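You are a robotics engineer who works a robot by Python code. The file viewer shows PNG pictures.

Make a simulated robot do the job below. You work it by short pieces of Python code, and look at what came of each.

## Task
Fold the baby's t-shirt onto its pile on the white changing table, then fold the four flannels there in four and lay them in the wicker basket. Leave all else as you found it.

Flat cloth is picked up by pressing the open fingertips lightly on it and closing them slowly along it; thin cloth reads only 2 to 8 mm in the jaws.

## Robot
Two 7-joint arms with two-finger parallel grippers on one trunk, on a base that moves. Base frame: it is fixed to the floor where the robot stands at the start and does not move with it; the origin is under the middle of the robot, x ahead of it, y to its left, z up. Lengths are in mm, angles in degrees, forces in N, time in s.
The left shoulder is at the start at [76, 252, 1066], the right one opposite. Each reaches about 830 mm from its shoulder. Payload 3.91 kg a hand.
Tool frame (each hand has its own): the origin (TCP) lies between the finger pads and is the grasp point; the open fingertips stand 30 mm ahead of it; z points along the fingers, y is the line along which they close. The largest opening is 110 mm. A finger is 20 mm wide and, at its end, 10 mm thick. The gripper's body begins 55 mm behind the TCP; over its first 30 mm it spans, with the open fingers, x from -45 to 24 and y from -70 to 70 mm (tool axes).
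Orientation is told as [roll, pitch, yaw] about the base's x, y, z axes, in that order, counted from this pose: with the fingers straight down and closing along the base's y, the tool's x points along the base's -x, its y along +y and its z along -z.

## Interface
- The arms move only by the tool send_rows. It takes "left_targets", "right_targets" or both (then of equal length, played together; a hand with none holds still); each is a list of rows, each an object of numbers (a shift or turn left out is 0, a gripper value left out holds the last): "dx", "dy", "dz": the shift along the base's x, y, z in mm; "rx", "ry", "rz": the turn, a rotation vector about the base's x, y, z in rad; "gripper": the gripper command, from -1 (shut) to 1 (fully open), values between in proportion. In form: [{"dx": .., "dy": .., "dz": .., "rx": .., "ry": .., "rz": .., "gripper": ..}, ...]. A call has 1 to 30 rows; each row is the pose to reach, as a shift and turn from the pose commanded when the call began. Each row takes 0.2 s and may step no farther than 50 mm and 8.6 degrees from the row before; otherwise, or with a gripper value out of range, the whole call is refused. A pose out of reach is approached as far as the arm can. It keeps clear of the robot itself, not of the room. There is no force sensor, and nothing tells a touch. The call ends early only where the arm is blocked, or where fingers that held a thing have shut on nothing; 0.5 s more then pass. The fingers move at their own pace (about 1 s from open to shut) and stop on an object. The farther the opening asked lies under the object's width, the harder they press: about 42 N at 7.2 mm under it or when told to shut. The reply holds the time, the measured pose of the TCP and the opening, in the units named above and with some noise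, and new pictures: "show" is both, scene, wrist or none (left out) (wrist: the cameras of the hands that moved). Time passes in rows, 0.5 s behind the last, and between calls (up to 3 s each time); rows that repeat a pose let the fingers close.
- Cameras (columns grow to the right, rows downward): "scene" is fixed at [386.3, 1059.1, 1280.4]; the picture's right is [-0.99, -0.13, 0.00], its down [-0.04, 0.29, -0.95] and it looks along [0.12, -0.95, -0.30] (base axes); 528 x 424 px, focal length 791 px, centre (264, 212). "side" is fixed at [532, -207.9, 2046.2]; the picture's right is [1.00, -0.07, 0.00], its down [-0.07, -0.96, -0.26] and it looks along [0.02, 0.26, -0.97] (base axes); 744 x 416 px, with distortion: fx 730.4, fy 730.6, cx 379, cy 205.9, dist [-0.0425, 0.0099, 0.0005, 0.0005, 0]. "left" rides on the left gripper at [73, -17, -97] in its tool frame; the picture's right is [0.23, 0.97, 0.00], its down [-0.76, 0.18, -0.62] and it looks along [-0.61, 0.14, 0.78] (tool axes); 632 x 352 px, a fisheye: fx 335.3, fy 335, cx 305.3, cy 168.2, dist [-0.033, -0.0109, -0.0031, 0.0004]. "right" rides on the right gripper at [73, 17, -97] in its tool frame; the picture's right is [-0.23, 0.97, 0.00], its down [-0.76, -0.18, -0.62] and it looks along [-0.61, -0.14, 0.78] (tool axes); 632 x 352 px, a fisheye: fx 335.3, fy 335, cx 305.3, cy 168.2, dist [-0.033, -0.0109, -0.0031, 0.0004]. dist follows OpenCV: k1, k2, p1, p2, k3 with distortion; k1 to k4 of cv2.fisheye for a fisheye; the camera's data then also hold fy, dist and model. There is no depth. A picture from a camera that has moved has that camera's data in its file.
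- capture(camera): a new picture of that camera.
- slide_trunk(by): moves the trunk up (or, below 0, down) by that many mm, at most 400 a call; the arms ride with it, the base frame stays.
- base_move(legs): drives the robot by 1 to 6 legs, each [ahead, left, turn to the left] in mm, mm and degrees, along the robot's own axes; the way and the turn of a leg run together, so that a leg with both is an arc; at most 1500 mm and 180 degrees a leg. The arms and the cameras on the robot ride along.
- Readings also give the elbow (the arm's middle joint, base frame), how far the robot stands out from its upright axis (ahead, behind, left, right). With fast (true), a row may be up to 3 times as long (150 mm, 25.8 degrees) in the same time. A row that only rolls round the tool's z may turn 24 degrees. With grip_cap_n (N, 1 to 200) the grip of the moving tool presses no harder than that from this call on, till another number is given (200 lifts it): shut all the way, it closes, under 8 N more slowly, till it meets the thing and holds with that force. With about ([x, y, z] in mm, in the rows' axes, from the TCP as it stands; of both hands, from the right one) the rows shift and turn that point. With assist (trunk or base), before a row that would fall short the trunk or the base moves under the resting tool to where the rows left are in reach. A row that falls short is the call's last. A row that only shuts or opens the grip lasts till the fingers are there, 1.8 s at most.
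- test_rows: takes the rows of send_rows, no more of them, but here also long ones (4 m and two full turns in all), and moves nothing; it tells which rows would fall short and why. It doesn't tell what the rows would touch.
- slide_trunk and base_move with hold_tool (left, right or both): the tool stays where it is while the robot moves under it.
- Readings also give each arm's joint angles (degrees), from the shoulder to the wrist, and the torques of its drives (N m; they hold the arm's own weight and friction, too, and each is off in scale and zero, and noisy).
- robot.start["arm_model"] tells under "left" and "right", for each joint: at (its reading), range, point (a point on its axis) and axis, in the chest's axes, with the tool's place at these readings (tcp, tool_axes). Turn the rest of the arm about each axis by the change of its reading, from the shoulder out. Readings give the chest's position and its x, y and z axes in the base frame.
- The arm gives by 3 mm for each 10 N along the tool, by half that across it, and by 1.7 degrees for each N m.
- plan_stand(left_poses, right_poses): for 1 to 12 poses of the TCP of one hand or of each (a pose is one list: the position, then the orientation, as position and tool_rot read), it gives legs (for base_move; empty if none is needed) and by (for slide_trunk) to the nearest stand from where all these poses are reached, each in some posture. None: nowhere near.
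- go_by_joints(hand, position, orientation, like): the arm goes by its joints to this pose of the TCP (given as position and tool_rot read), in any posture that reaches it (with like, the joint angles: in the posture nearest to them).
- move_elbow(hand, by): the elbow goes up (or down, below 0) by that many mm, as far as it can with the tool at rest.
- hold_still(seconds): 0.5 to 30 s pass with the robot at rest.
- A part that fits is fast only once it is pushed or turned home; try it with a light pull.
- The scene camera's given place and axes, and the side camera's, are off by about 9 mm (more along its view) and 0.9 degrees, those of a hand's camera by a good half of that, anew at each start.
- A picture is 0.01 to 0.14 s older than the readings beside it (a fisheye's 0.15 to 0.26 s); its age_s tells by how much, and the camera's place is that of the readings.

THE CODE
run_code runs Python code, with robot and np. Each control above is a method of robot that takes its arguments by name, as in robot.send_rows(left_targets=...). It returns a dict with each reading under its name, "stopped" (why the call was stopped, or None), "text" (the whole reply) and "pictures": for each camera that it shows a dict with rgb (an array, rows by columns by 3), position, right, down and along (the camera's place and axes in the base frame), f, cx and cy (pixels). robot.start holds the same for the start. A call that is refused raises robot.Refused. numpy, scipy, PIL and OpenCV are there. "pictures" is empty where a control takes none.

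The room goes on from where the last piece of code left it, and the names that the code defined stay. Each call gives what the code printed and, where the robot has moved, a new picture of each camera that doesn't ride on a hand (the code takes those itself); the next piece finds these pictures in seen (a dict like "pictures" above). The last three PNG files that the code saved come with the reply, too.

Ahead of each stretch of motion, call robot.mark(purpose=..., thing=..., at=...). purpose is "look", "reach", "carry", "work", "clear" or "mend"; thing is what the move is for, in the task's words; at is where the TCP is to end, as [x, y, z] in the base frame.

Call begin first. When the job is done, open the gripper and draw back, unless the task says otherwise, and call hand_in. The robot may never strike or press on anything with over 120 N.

Request:
begin()

```text
The code runs in /workdir/runs/start0.
clock: 0.0
left_position: [510.1, 207.1, 1073.7]
left_tool_rot: [0.0, -0.3, 0.1]
left_gripper_width: 109.8
left_joint angles: [152.8, 39.4, -98.8, 94.8, -65.8, 98.8, -124.4]
left_joint torques: [22.07, -2.06, 8.66, -3.07, -0.11, 0.01, 0.0]
left_elbow: [316.0, 439.9, 1202.9]
right_position: [336.5, -136.3, 1046.3]
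right_tool_rot: [0.0, 0.4, 0.1]
right_gripper_width: 109.8
right_joint angles: [147.3, 39.5, -81.5, 128.5, -58.9, 96.3, -87.9]
right_joint torques: [12.14, -1.04, 5.52, -2.97, 0.03, -0.03, 0.02]
right_elbow: [323.9, -440.9, 1188.0]
trunk travel left (down, up): [-329.0, 185.0]
robot x, y, heading: [1.2, -1.4, 0.0]
stands out: [560.0, 310.0, 510.0, 510.0]
chest position: [59.3, 0.1, 1076.6]
chest axes: [[0.8479, 0.0, -0.5302], [0.0, 1.0, 0.0], [0.5302, 0.0, 0.8479]]
at 0 s; pictures: scene, side
```

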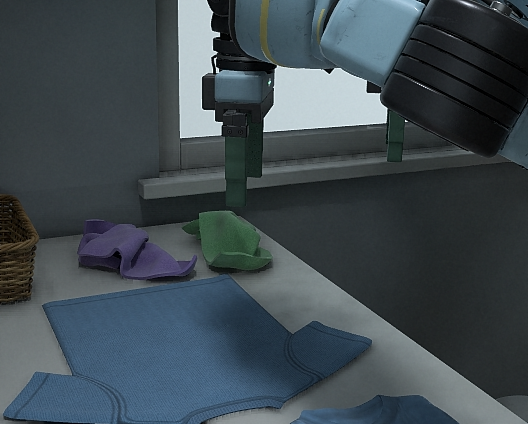

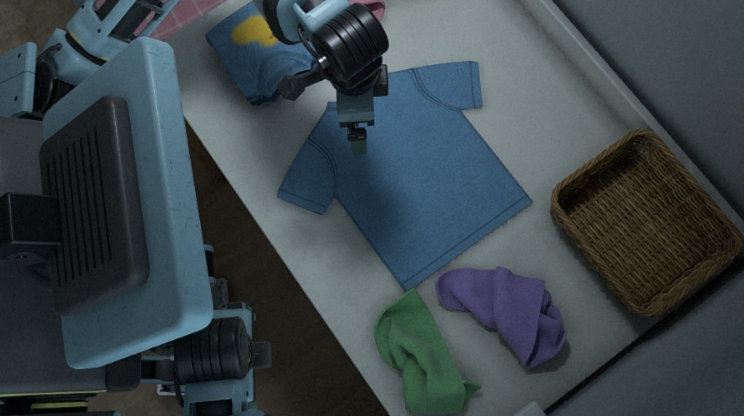

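```python
import numpy as np, cv2
from PIL import Image
print(robot.start.keys())
for k,v in robot.start.items():
    if k not in('pictures','text'): print(k,v)
P={}
for c in ['scene','side','left','right']:
    r=robot.capture(camera=c)
    p=r['pictures'][c]
    P[c]=p
    print(c,{k:v for k,v in p.items() if k!='rgb'})
def save(name,img,s=2):
    Image.fromarray(img).resize((int(img.shape[1]*s),int(img.shape[0]*s)),Image.LANCZOS).save(name)
save('left.png',P['left']['rgb']);save('right.png',P['right']['rgb']);save('side.png',P['side']['rgb'])
```

```text
dict_keys(['stopped', 'text', 'clock', 'left_position', 'left_tool_rot', 'left_gripper_width', 'left_joint angles', 'left_joint torques', 'left_elbow', 'right_position', 'right_tool_rot', 'right_gripper_width', 'right_joint angles', 'right_joint torques', 'right_elbow', 'trunk travel left (down, up)', 'robot x, y, heading', 'stands out', 'chest position', 'chest axes', 'pictures', 'arm_model'])
stopped None
clock 0.0
left_position [510.1, 207.1, 1073.7]
left_tool_rot [0.0, -0.3, 0.1]
left_gripper_width 109.8
left_joint angles [152.8, 39.4, -98.8, 94.8, -65.8, 98.8, -124.4]
left_joint torques [22.07, -2.06, 8.66, -3.07, -0.11, 0.01, 0.0]
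left_elbow [316.0, 439.9, 1202.9]
right_position [336.5, -136.3, 1046.3]
right_tool_rot [0.0, 0.4, 0.1]
right_gripper_width 109.8
right_joint angles [147.3, 39.5, -81.5, 128.5, -58.9, 96.3, -87.9]
right_joint torques [12.14, -1.04, 5.52, -2.97, 0.03, -0.03, 0.02]
right_elbow [323.9, -440.9, 1188.0]
trunk travel left (down, up) [-329.0, 185.0]
robot x, y, heading [1.2, -1.4, 0.0]
stands out [560.0, 310.0, 510.0, 510.0]
chest position [59.3, 0.1, 1076.6]
chest axes [[0.8479, 0.0, -0.5302], [0.0, 1.0, 0.0], [0.5302, 0.0, 0.8479]]
arm_model {'left': {'at': [152.81, 39.39, -98.79, 94.83, -65.76, 98.76, -124.39], 'range': [[-66.0, 170.0], [-23.0, 147.0], [-147.0, 147.0], [2.0, 144.0], [-164.0, 164.0], [-115.0, 115.0], [-172.0, 172.0]], 'point': [[20.0, 182.0, 0.0], [20.0, 252.0, 0.0], [55.3, 315.4, 68.6], [150.2, 440.3, 243.4], [200.3, 377.3, 307.3], [282.1, 207.1, 396.8], [311.5, 207.1, 350.3]], 'axis': [[0.0, -1.0, 0.0], [-0.8895, 0.0, 0.457], [-0.3532, -0.6346, -0.6874], [0.8347, 0.1182, -0.5379], [-0.3913, 0.8145, -0.4283], [0.6961, 0.5664, 0.4412], [-0.5352, -0.0001, 0.8447]], 'slides': [False, False, False, False, False, False, False], 'tcp': [383.8, 207.1, 236.3], 'tool_axes': [[-0.8447, -0.0019, -0.5352], [-0.0017, 1.0, -0.001], [0.5352, 0.0001, -0.8447]]}, 'right': {'at': [147.28, 39.49, -81.54, 128.51, -58.93, 96.27, -87.88], 'range': [[-66.0, 170.0], [-23.0, 147.0], [-147.0, 147.0], [2.0, 144.0], [-164.0, 164.0], [-115.0, 115.0], [-172.0, 172.0]], 'point': [[20.0, -182.0, 0.0], [20.0, -252.0, 0.0], [61.7, -315.5, 64.8], [165.3, -440.7, 234.4], [170.3, -343.8, 268.0], [151.3, -136.3, 283.1], [180.2, -136.3, 236.3]], 'axis': [[0.0, -1.0, 0.0], [0.8413, 0.0, -0.5405], [0.4172, -0.6359, 0.6493], [-0.8827, -0.1135, 0.456], [-0.0905, 0.9933, 0.072], [-0.8505, -0.0395, -0.5246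], [0.525, -0.0004, -0.8511]], 'slides': [False, False, False, False, False, False, False], 'tcp': [251.1, -136.3, 121.4], 'tool_axes': [[-0.8511, -0.0025, -0.525], [-0.0019, 1.0, -0.0016], [0.525, -0.0004, -0.8511]]}}
scene {'position': array([ 386.3, 1059.1, 1280.4]), 'right': array([-0.992 , -0.1262,  0.    ]), 'down': array([-0.0375,  0.295 , -0.9548]), 'along': array([ 0.1205, -0.9471, -0.2973]), 'f': 791.2, 'cx': 264.0, 'cy': 212.0, 'age_s': 0.099}
side {'position': array([ 532. , -207.9, 2046.2]), 'right': array([ 0.9976, -0.0698,  0.    ]), 'down': array([-0.0675, -0.9644, -0.2556]), 'along': array([ 0.0178,  0.255 , -0.9668]), 'f': 730.4, 'cx': 379.0, 'cy': 205.9, 'fy': 730.6, 'dist': array([-0.0425,  0.0099,  0.0005,  0.0005,  0.    ]), 'model': 'radial', 'age_s': 0.094}
left {'position': array([ 437.1,  189.8, 1170.9]), 'right': array([-0.2283,  0.9736, -0.0022]), 'down': array([0.7569, 0.1788, 0.6285]), 'along': array([ 0.6124,  0.1418, -0.7777]), 'f': 335.3, 'cx': 305.3, 'cy': 168.2, 'fy': 335.0, 'dist': array([-0.033 , -0.0109, -0.0031,  0.0004]), 'model': 'fisheye', 'age_s': 0.192}
right {'position': array([ 263.8, -119.2, 1143.8]), 'right': array([ 0.2256,  0.9742, -0.0022]), 'down': array([ 0.7651, -0.1758,  0.6195]), 'along': array([ 0.6031, -0.1415, -0.785 ]), 'f': 335.3, 'cx': 305.3, 'cy': 168.2, 'fy': 335.0, 'dist': array([-0.033 , -0.0109, -0.0031,  0.0004]), 'model': 'fisheye', 'age_s': 0.188}
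at 0 s; pictures: left.png, right.png, side.png
```

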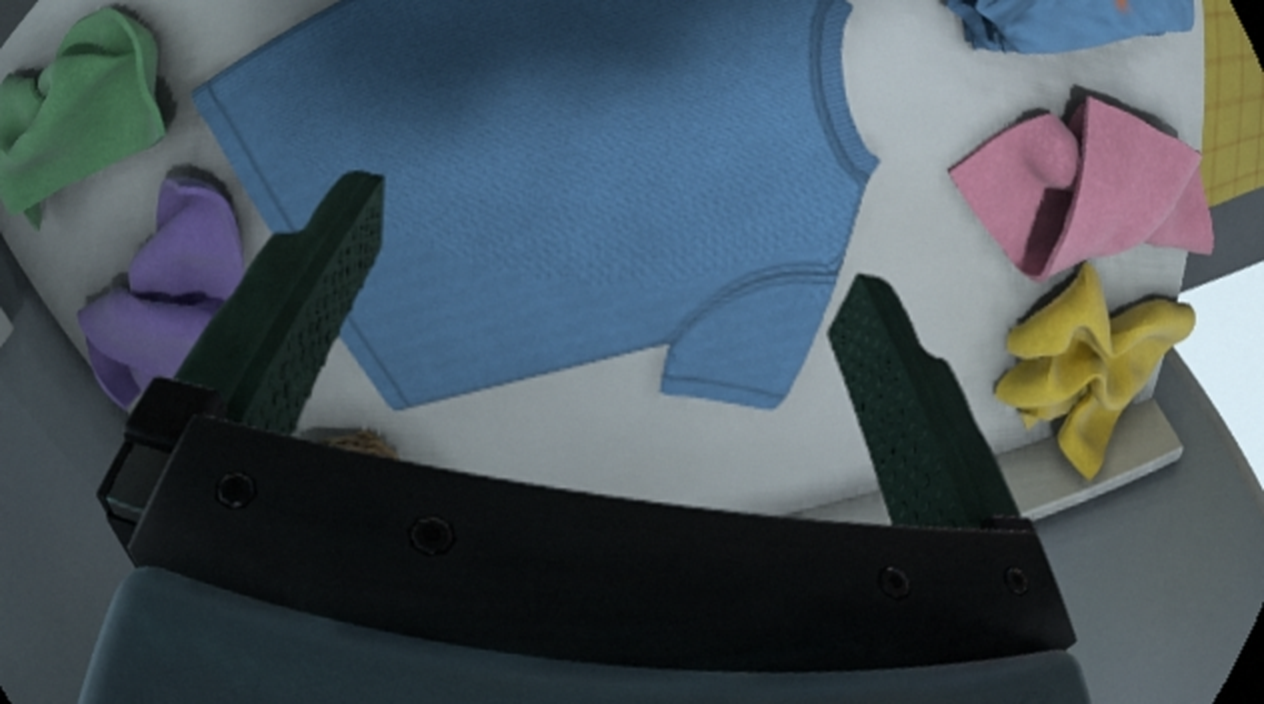

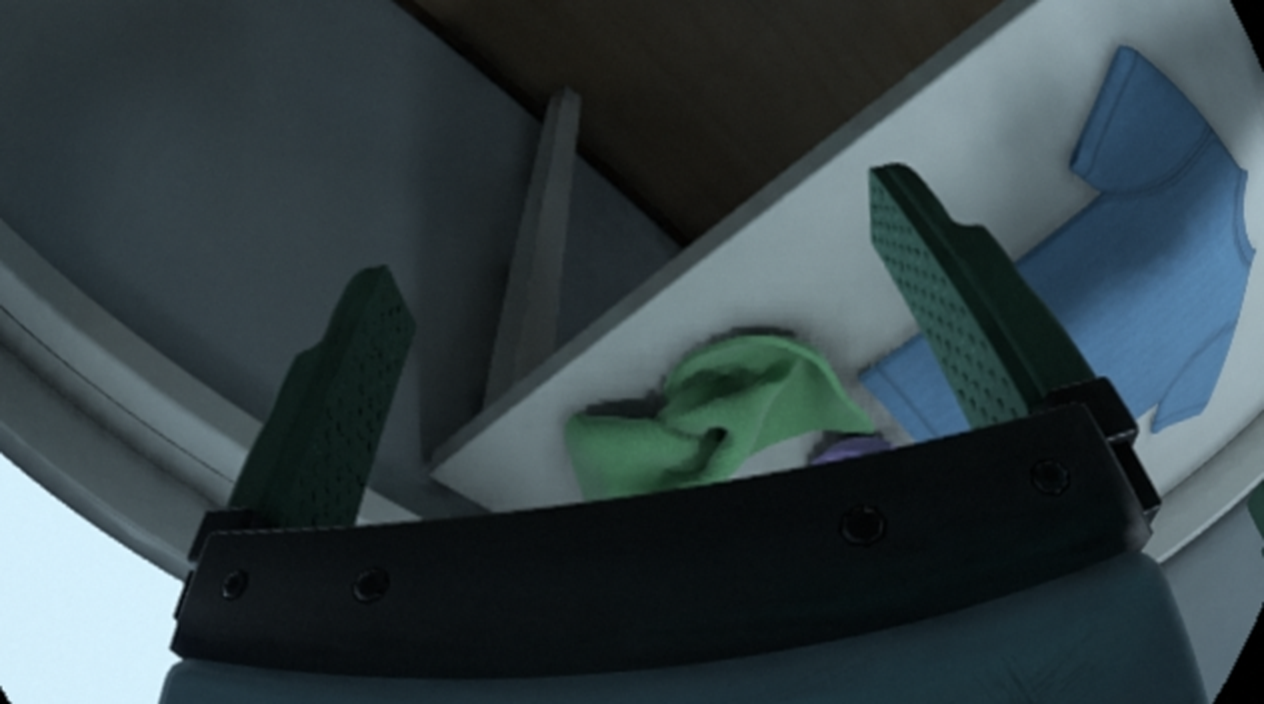

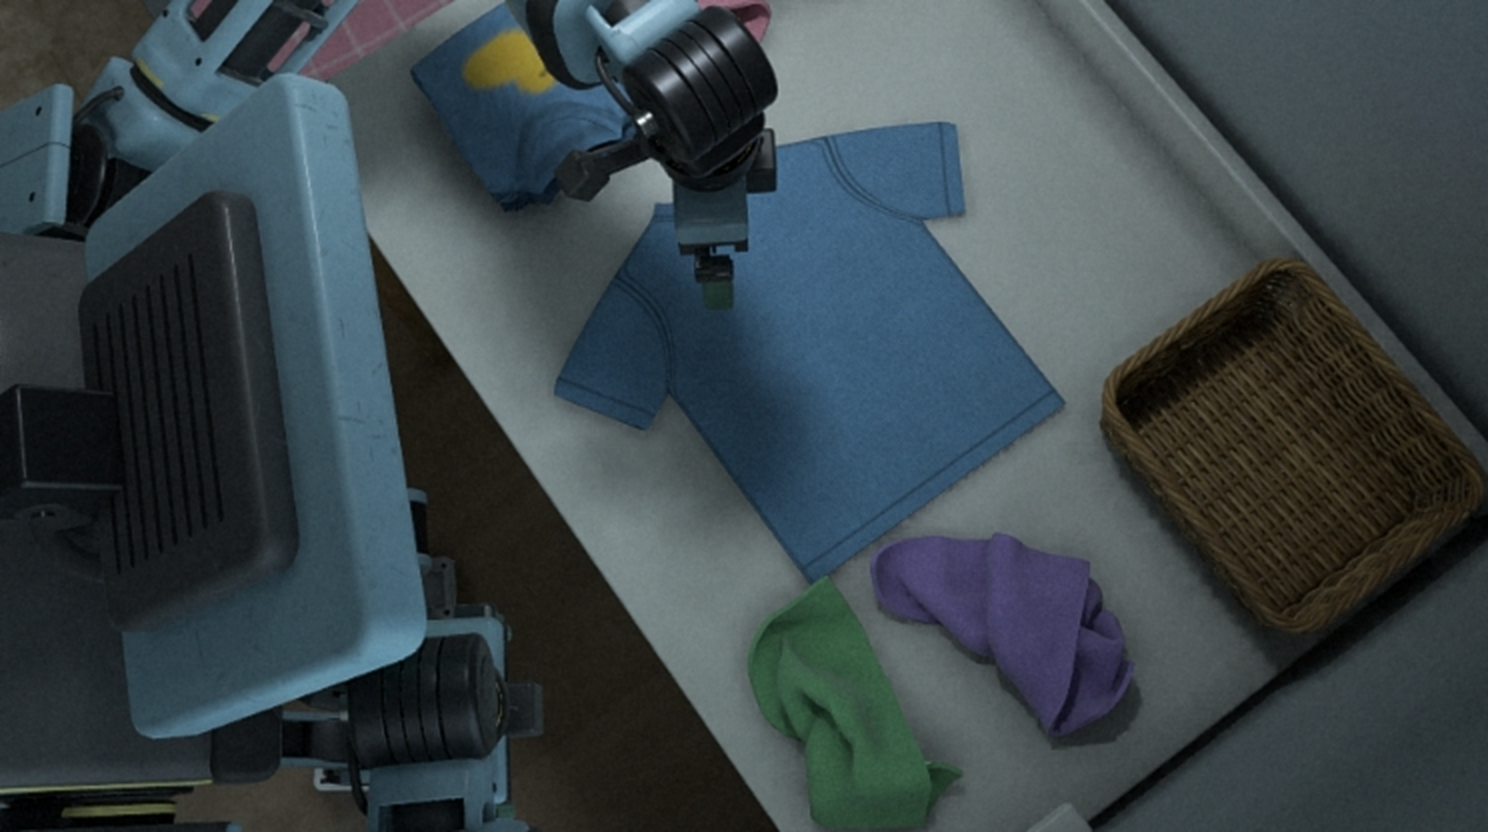

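```python
def ray(p,u,v):
    fx=p['f'];fy=p.get('fy',fx)
    K=np.array([[fx,0,p['cx']],[0,fy,p['cy']],[0,0,1.]])
    pt=np.array([[[u,v]]],float)
    m=p.get('model')
    if m=='fisheye': xy=cv2.fisheye.undistortPoints(pt,K,np.array(p['dist']))[0,0]
    elif m=='radial': xy=cv2.undistortPoints(pt,K,np.array(p['dist']))[0,0]
    else: xy=np.array([(u-p['cx'])/fx,(v-p['cy'])/fy])
    d=np.array(p['right'])*xy[0]+np.array(p['down'])*xy[1]+np.array(p['along'])
    return np.array(p['position'],float),d/np.linalg.norm(d)
def onz(p,u,v,z):
    o,d=ray(p,u,v); return o+d*(z-o[2])/d[2]
def proj(p,X):
    X=np.atleast_2d(np.array(X,float))-np.array(p['position'])
    x=X@np.array(p['right']);y=X@np.array(p['down']);z=X@np.array(p['along'])
    fx=p['f'];fy=p.get('fy',fx);m=p.get('model')
    if m=='fisheye':
        r=np.hypot(x,y);th=np.arctan2(r,z);k=p['dist']
        td=th*(1+k[0]*th**2+k[1]*th**4+k[2]*th**6+k[3]*th**8)
        s=td/np.maximum(r,1e-9);a=x*s;b=y*s
        bad=th>1.35
    else:
        a=x/z;b=y/z;bad=z<=0
        if m=='radial':
            k=p['dist'];r2=a*a+b*b;f=1+k[0]*r2+k[1]*r2**2+k[4]*r2**3
            a,b=a*f+2*k[2]*a*b+k[3]*(r2+2*a*a),b*f+k[2]*(r2+2*b*b)+2*k[3]*a*b
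    uv=np.stack([fx*a+p['cx'],fy*b+p['cy']],1); uv[bad]=-1000
    return uv
def tri(obs):
    A=np.zeros((3,3));b=np.zeros(3);R=[]
    for p,u,v in obs:
        o,d=ray(p,u,v);M=np.eye(3)-np.outer(d,d);A+=M;b+=M@o;R.append((o,M))
    X=np.linalg.solve(A,b)
    return X,[round(float(np.linalg.norm(M@(X-o))),1) for o,M in R]
S,C,L,R_=P['side'],P['scene'],P['left'],P['right']
pts={'hemN':[(S,405,291),(C,229,276),(L,96,47),(R_,430,187)],
'hemF':[(S,532.5,202),(C,42,305),(L,198,204.5)],
'slN_lo':[(S,323,214.5),(C,313,321),(R_,535,83)],
'slN_hi':[(S,277.5,196),(C,372,342),(R_,562,23)],
'slF_lo':[(S,482,107),(C,35,373),(L,330.5,195.5),(R_,576,216)],
'slF_hi':[(S,477,61),(C,3,417),(L,389,204),(R_,600,206)]}
for k,o in pts.items():
    print(k,*tri(o))
save('scene.png',C['rgb'],2.5)
```

```text
hemN [579.48051717 -31.52624757 832.44789723] [9.7, 2.9, 2.8, 11.5]
hemF [816.8880028  104.77055321 830.09003105] [4.2, 4.3, 6.7]
slN_lo [445.42007826 111.10850962 833.96729909] [14.2, 3.6, 12.0]
slN_hi [368.52121819 151.66075307 831.12916168] [14.6, 3.2, 12.3]
slF_lo [743.31515539 294.23663821 833.36328064] [14.4, 5.5, 2.6, 14.4]
slF_hi [743.79205309 382.03957596 830.64579867] [11.9, 4.3, 5.0, 9.5]
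at 0 s; pictures: scene.png
```

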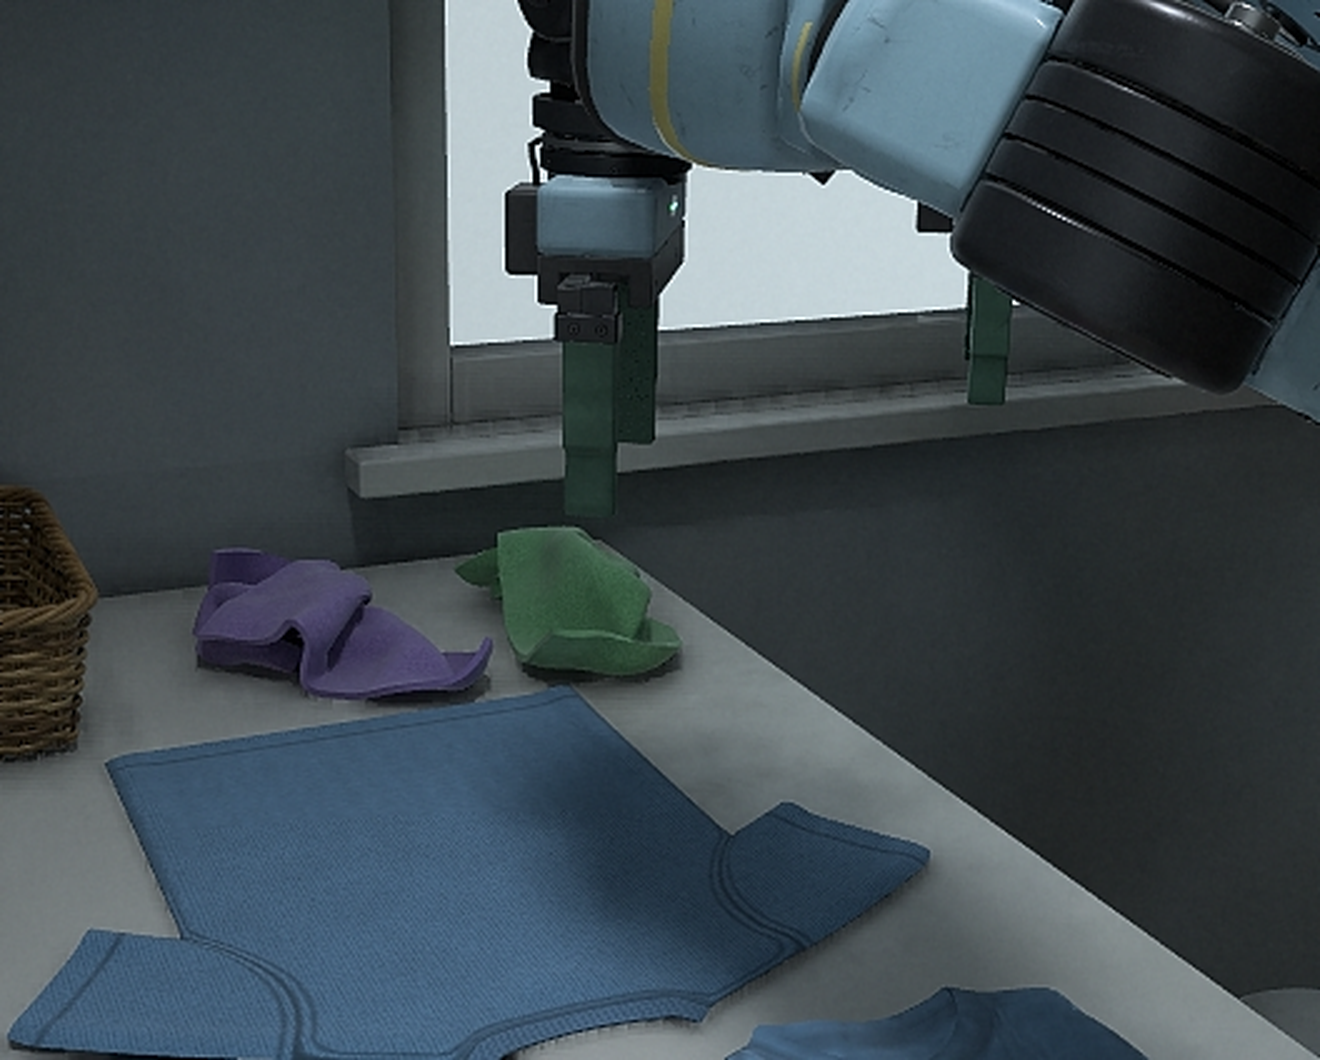

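```python
ZT=830
for nm,p,a,b in [('side',S,(185,117),(389,416)),('scene',C,(260,232),(526,424)),('right',R_,(216,238),(518,2))]:
    A=onz(p,*a,ZT);B=onz(p,*b,ZT);d=B-A
    print(nm,A.round(),B.round(),np.degrees(np.arctan2(d[1],d[0])))
def ortho(p,z=830,xr=(100,1150),yr=(-400,800),s=1.0,grid=50,T=None):
    # image: up=+x, left=+y ; T optional function mapping (a,b)->world xy
    H=int((xr[1]-xr[0])*s);W=int((yr[1]-yr[0])*s)
    rr,cc=np.mgrid[0:H,0:W]
    X=xr[1]-rr/s;Y=yr[1]-cc/s
    if T is not None: X,Y=T(X,Y)
    uv=proj(p,np.stack([X.ravel(),Y.ravel(),np.full(X.size,z)],1)).reshape(H,W,2).astype(np.float32)
    im=cv2.remap(p['rgb'],uv[...,0],uv[...,1],cv2.INTER_CUBIC)
    im=(255*(im/255.)**0.75).astype(np.uint8)
    if grid:
        ov=im.copy()
        for x in range(int(np.ceil(xr[0]/grid)*grid),int(xr[1])+1,grid):
            r=int(round((xr[1]-x)*s));cv2.line(ov,(0,r),(W,r),(255,255,0),1)
        for y in range(int(np.ceil(yr[0]/grid)*grid),int(yr[1])+1,grid):
            c=int(round((yr[1]-y)*s));cv2.line(ov,(c,0),(c,H),(255,255,0),1)
        im=cv2.addWeighted(im,0.78,ov,0.22,0)
        for x in range(int(np.ceil(xr[0]/grid)*grid),int(xr[1])+1,grid):
            r=int(round((xr[1]-x)*s));cv2.putText(im,str(x),(2,r-2),0,0.4,(255,255,0),1)
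        for y in range(int(np.ceil(yr[0]/grid)*grid),int(yr[1])+1,grid):
            c=int(round((yr[1]-y)*s));cv2.putText(im,str(y),(c+2,12),0,0.4,(255,255,0),1)
    return im
save('o1.png',ortho(S),1);save('o2.png',ortho(L),1);save('o3.png',ortho(R_),1)
```

```text
side [220. 301. 830.] [ 546. -236.  830.] -58.741670609640515
scene [ 561. -257.  830.] [209. 318. 830.] 121.48519118192914
right [ 605. -337.  830.] [337.  93. 830.] 121.90758222520262
at 0 s; pictures: o1.png, o2.png, o3.png
```

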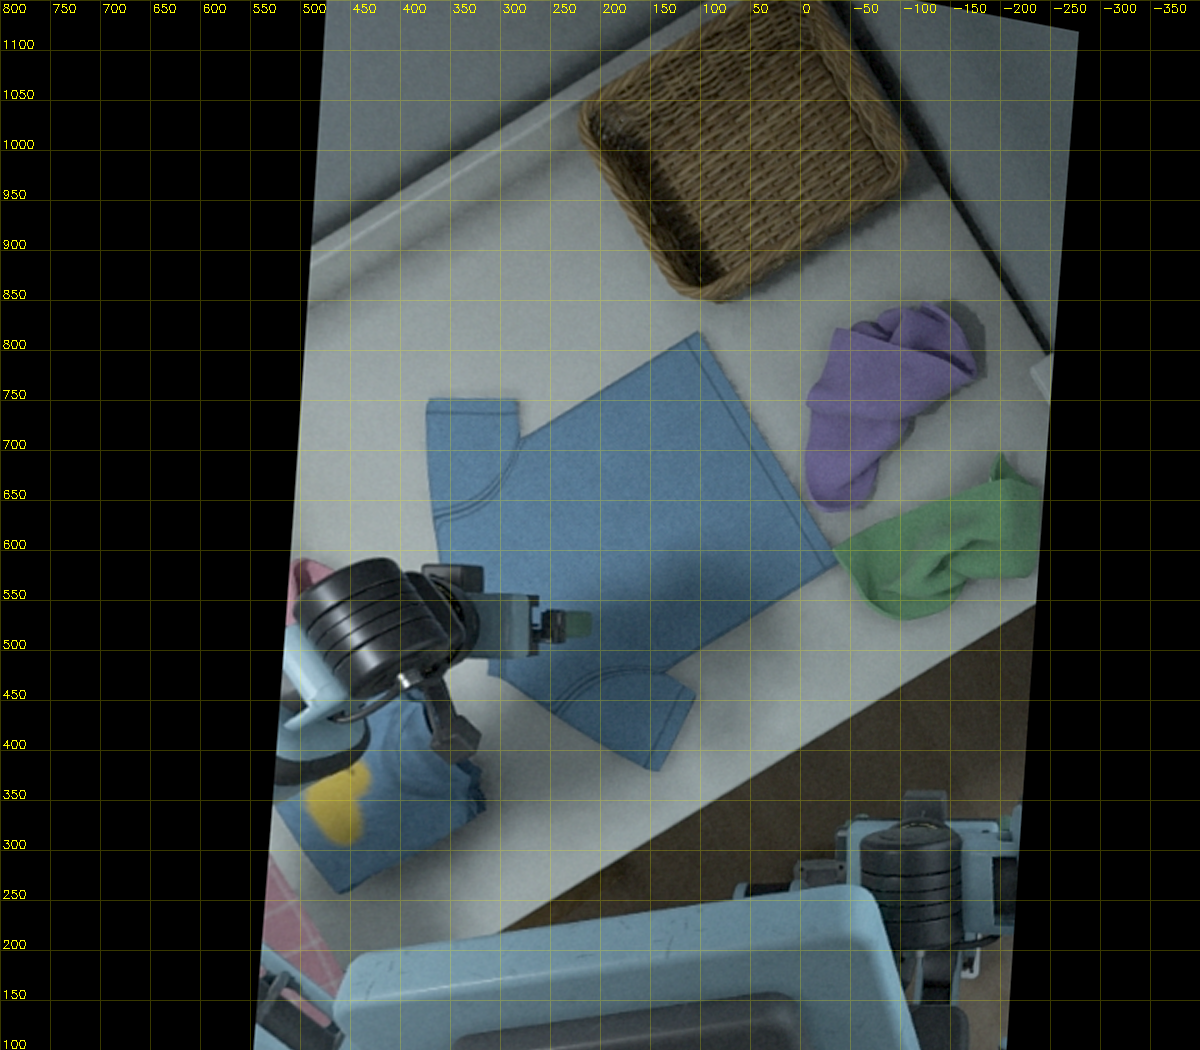

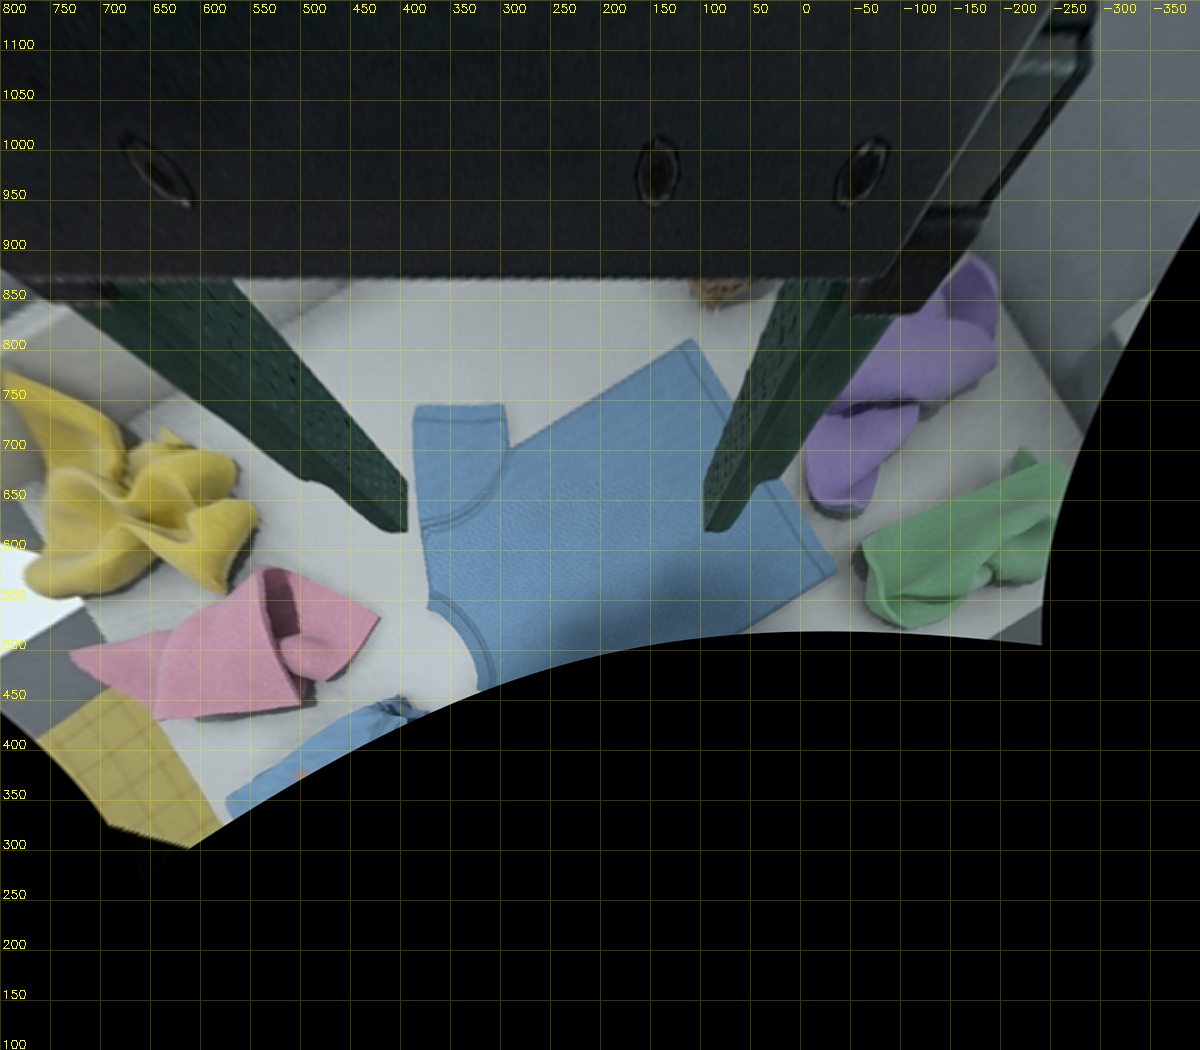

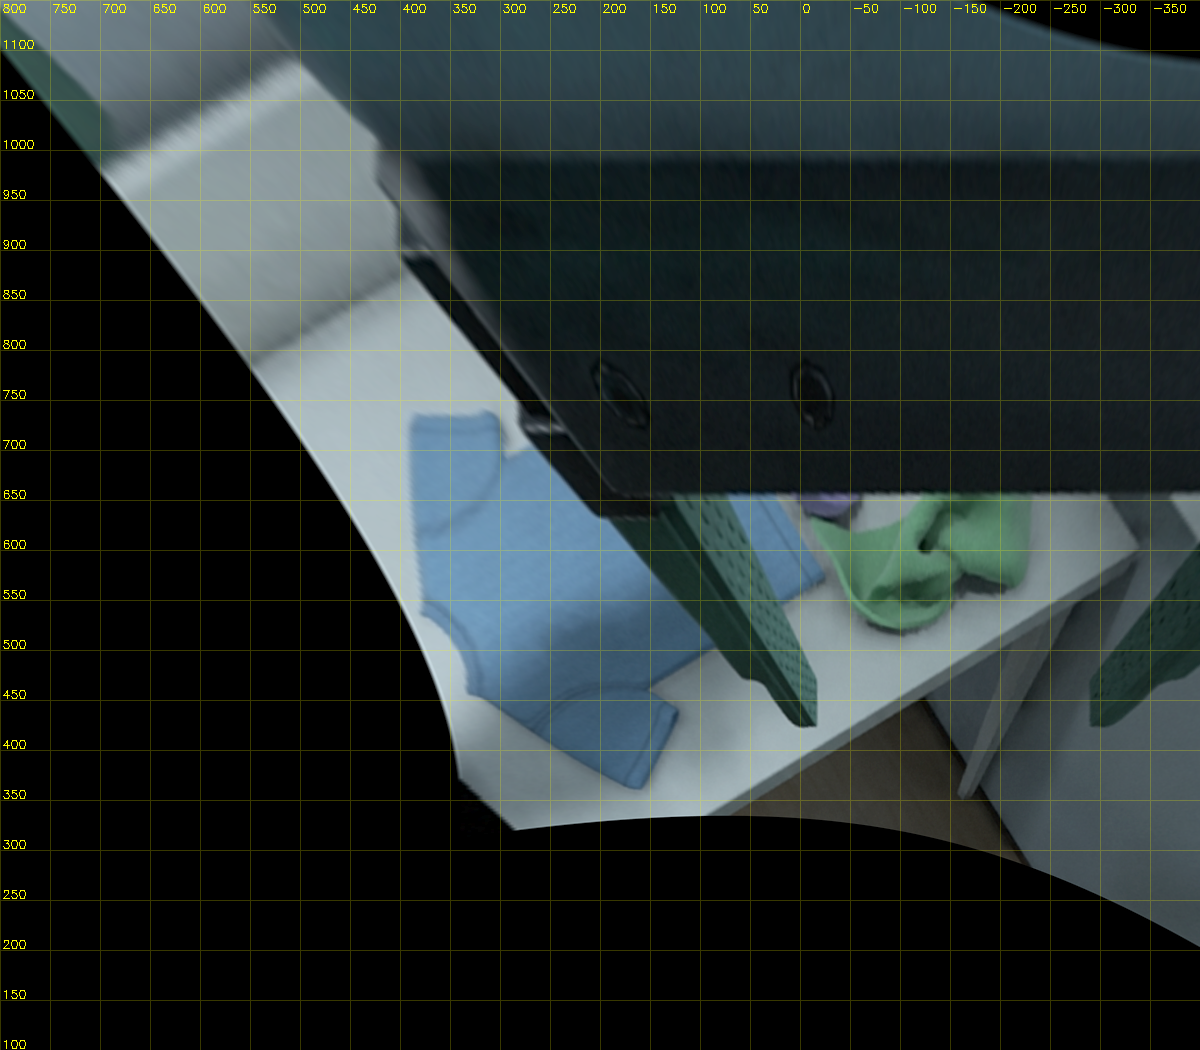

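```python
TH=np.radians(31.5);cT,sT=np.cos(TH),np.sin(TH)
def T2W(a,b): return a*cT-b*sT, a*sT+b*cT
def W2T(x,y): return x*cT+y*sT, -x*sT+y*cT
def tw(p): x,y=T2W(p[0],p[1]); return np.array([x,y,p[2]],float)
def wt(p): a,b=W2T(p[0],p[1]); return np.array([a,b,p[2]],float)
def ot(p,z=830,ar=(250,1050),br=(-700,450),s=1.2,grid=50): return ortho(p,z,ar,br,s,grid,T2W)
save('o1.png',ot(S),1);save('o2.png',ot(L),1);save('o3.png',ot(C),1)
for k,o in pts.items(): print(k,wt(tri(o)[0]).round())
```

```text
hemN [ 478. -330.  832.]
hemF [ 751. -337.  830.]
slN_lo [ 438. -138.  834.]
slN_hi [393. -63. 831.]
slF_lo [ 788. -138.  833.]
slF_hi [834. -63. 831.]
at 0 s; pictures: o1.png, o2.png, o3.png
```

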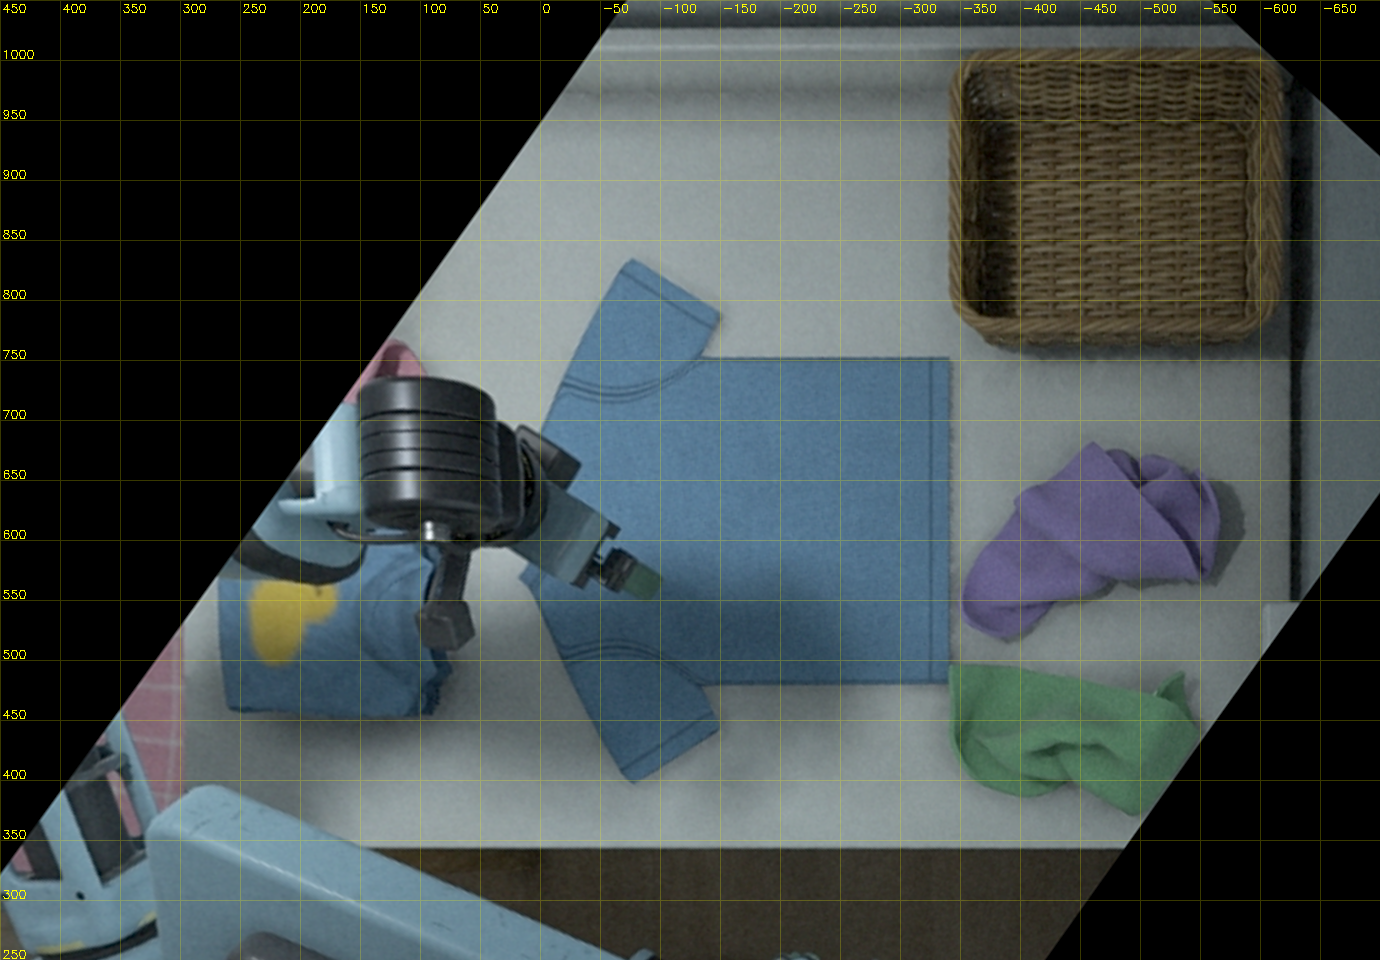

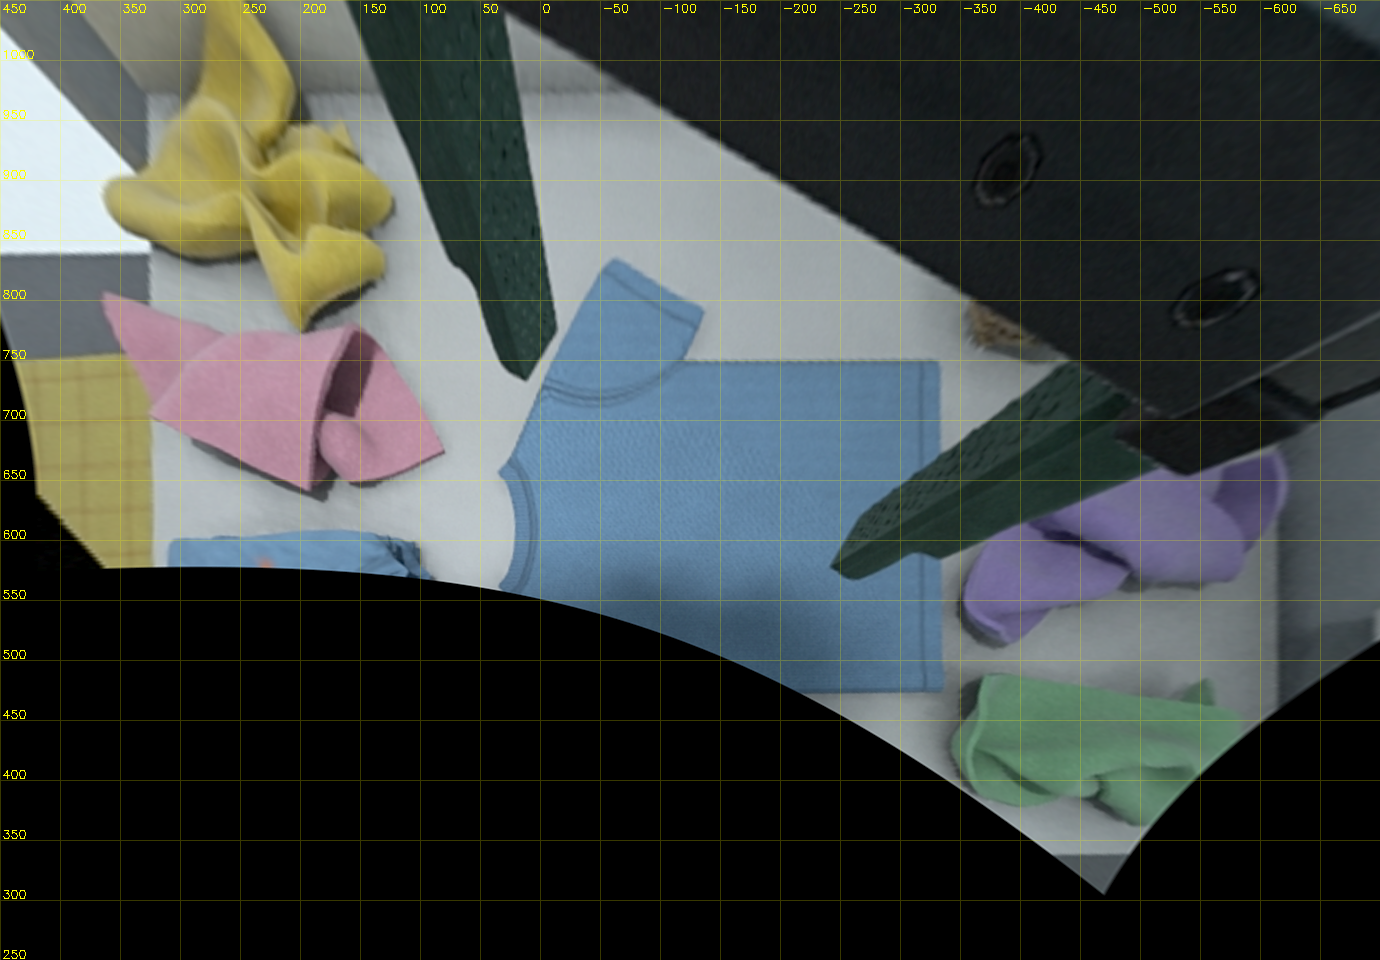

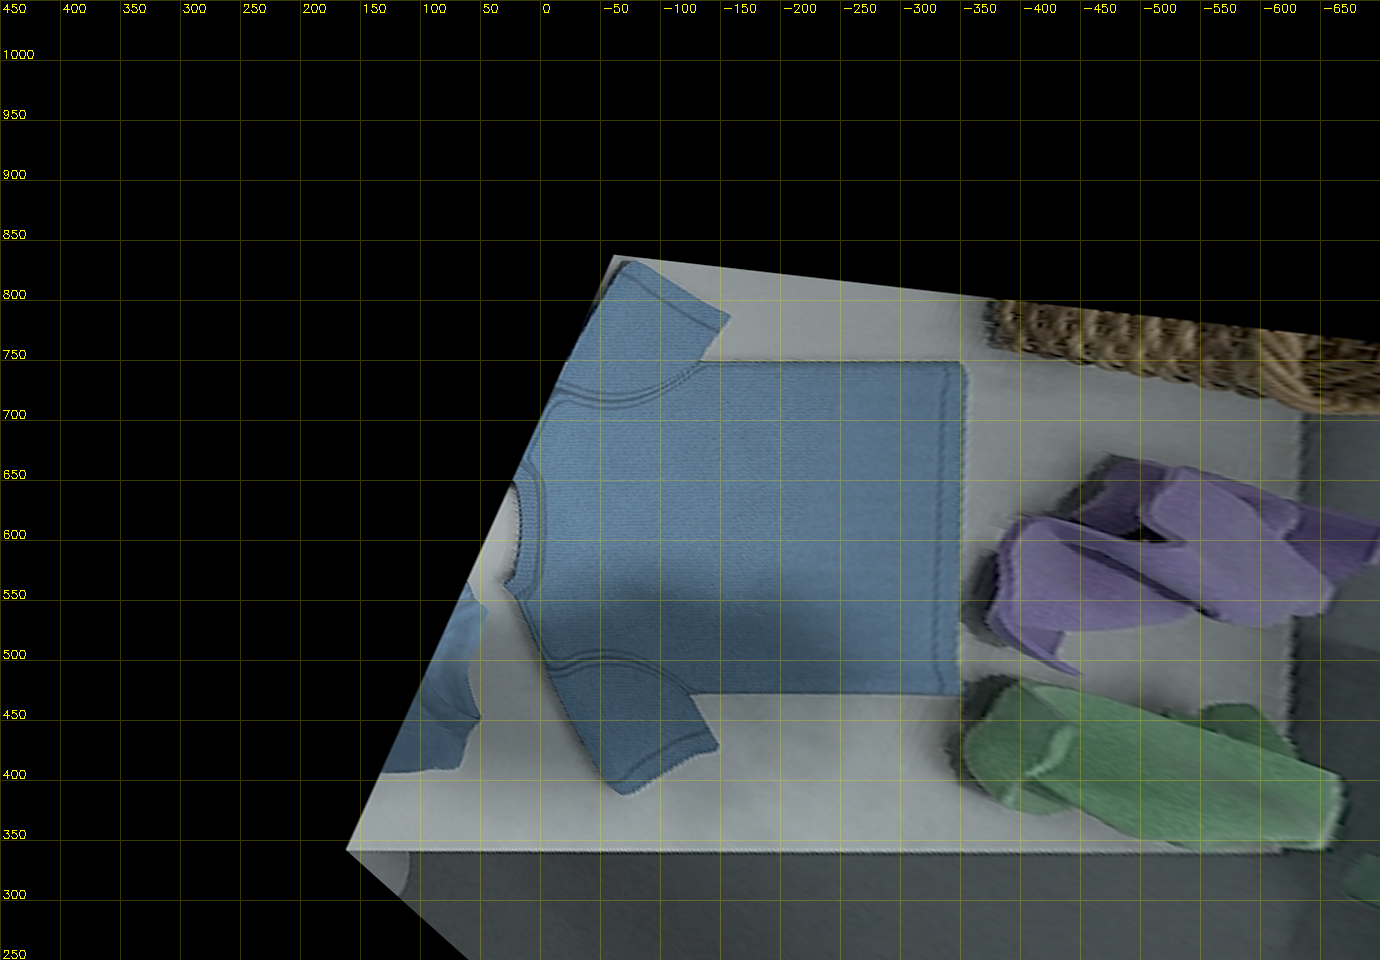

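```python
from scipy.spatial.transform import Rotation as Rot
print('sill corner',wt(tri([(S,534,402),(C,143,181)])[0]).round(), tri([(S,534,402),(C,143,181)])[1])
print('leg foot',wt(onz(R_,283,45,0)).round())
print('wall/floor',wt(onz(R_,200,0,0)).round(),wt(onz(R_,342,122,0)).round())
print('basket rim corner',wt(tri([(S,640,308),(C,5,197)])[0]).round(),tri([(S,640,308),(C,5,197)])[1], wt(tri([(S,554,203),(C,36,240)])[0]).round())
R0=np.diag([-1.,1,-1])
def Rtab(yaw=0,pitch=0,roll=0):
    # table axes: yaw about z of the tool; pitch>0 tips the fingers away (+a); roll>0 tips fingers to +b
    return Rot.from_euler('z',31.5,degrees=True)*Rot.from_euler('y',-pitch,degrees=True)*Rot.from_euler('x',roll,degrees=True)*Rot.from_euler('z',yaw,degrees=True)
def pose(a,b,z,yaw=0,pitch=0,roll=0): return list(tw((a,b,z)).round(1))+list(Rtab(yaw,pitch,roll).as_euler('xyz',degrees=True).round(1))
for nm,l,r in [('far fold',[pose(810,-95,860),pose(400,-95,860)],[pose(735,-320,860),pose(490,-320,860)]),
 ('far fold tilt',[pose(810,-95,856,0,25),pose(400,-95,860)],[pose(735,-320,856,0,25),pose(490,-320,860)]),
 ('yellow',[pose(850,200,870)],None),('basket',None,[pose(870,-480,870)]),('basket tilt',None,[pose(870,-480,870,0,25)])]:
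    kw={}
    if l: kw['left_poses']=[[float(x) for x in q] for q in l]
    if r: kw['right_poses']=[[float(x) for x in q] for q in r]
    o=robot.plan_stand(**kw); print(nm,o['text'])
print(robot.test_rows(left_targets=[{'dx':200,'dy':150,'dz':-210}])['text'])
print(robot.test_rows(left_targets=[{'dx':100,'dy':50,'dz':-210}])['text'])
save('z1.png',(255*(C['rgb'][300:,380:]/255.)**0.6).astype(np.uint8),5)
save('z2.png',(255*(S['rgb'][:,:330]/255.)**0.6).astype(np.uint8),2.5)
```

```text
sill corner [ 530. -594.  924.] [0.1, 0.1]
leg foot [ 356. -544.    0.]
wall/floor [  23. -615.    0.] [ 740. -607.    0.]
basket rim corner [ 756. -581.  924.] [5.4, 5.4] [ 747. -371.  919.]
far fold legs: [[225.0, 75.0, 0.0], [0.0, 0.0, 15.0]]
by: 100.0
far fold tilt legs: [[150.0, 75.0, 0.0], [0.0, 0.0, 15.0]]
by: 0.0
yellow legs: [[150.0, 75.0, 0.0]]
by: 0.0
basket legs: [[225.0, 0.0, 0.0], [0.0, 0.0, 60.0]]
by: 0.0
basket tilt legs: [[225.0, 75.0, 0.0], [0.0, 0.0, 30.0]]
by: 0.0
left hand would fall short: row 1 (row 1: joint 7 at its end (1 is at the shoulder); short by 12.0 mm and 0.0 degrees; another posture of the arm reaches the last pose; with assist the robot looks for a place from which the rows are in reach)
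every row is in reach
at 0 s; pictures: scene, side, z1.png, z2.png
```

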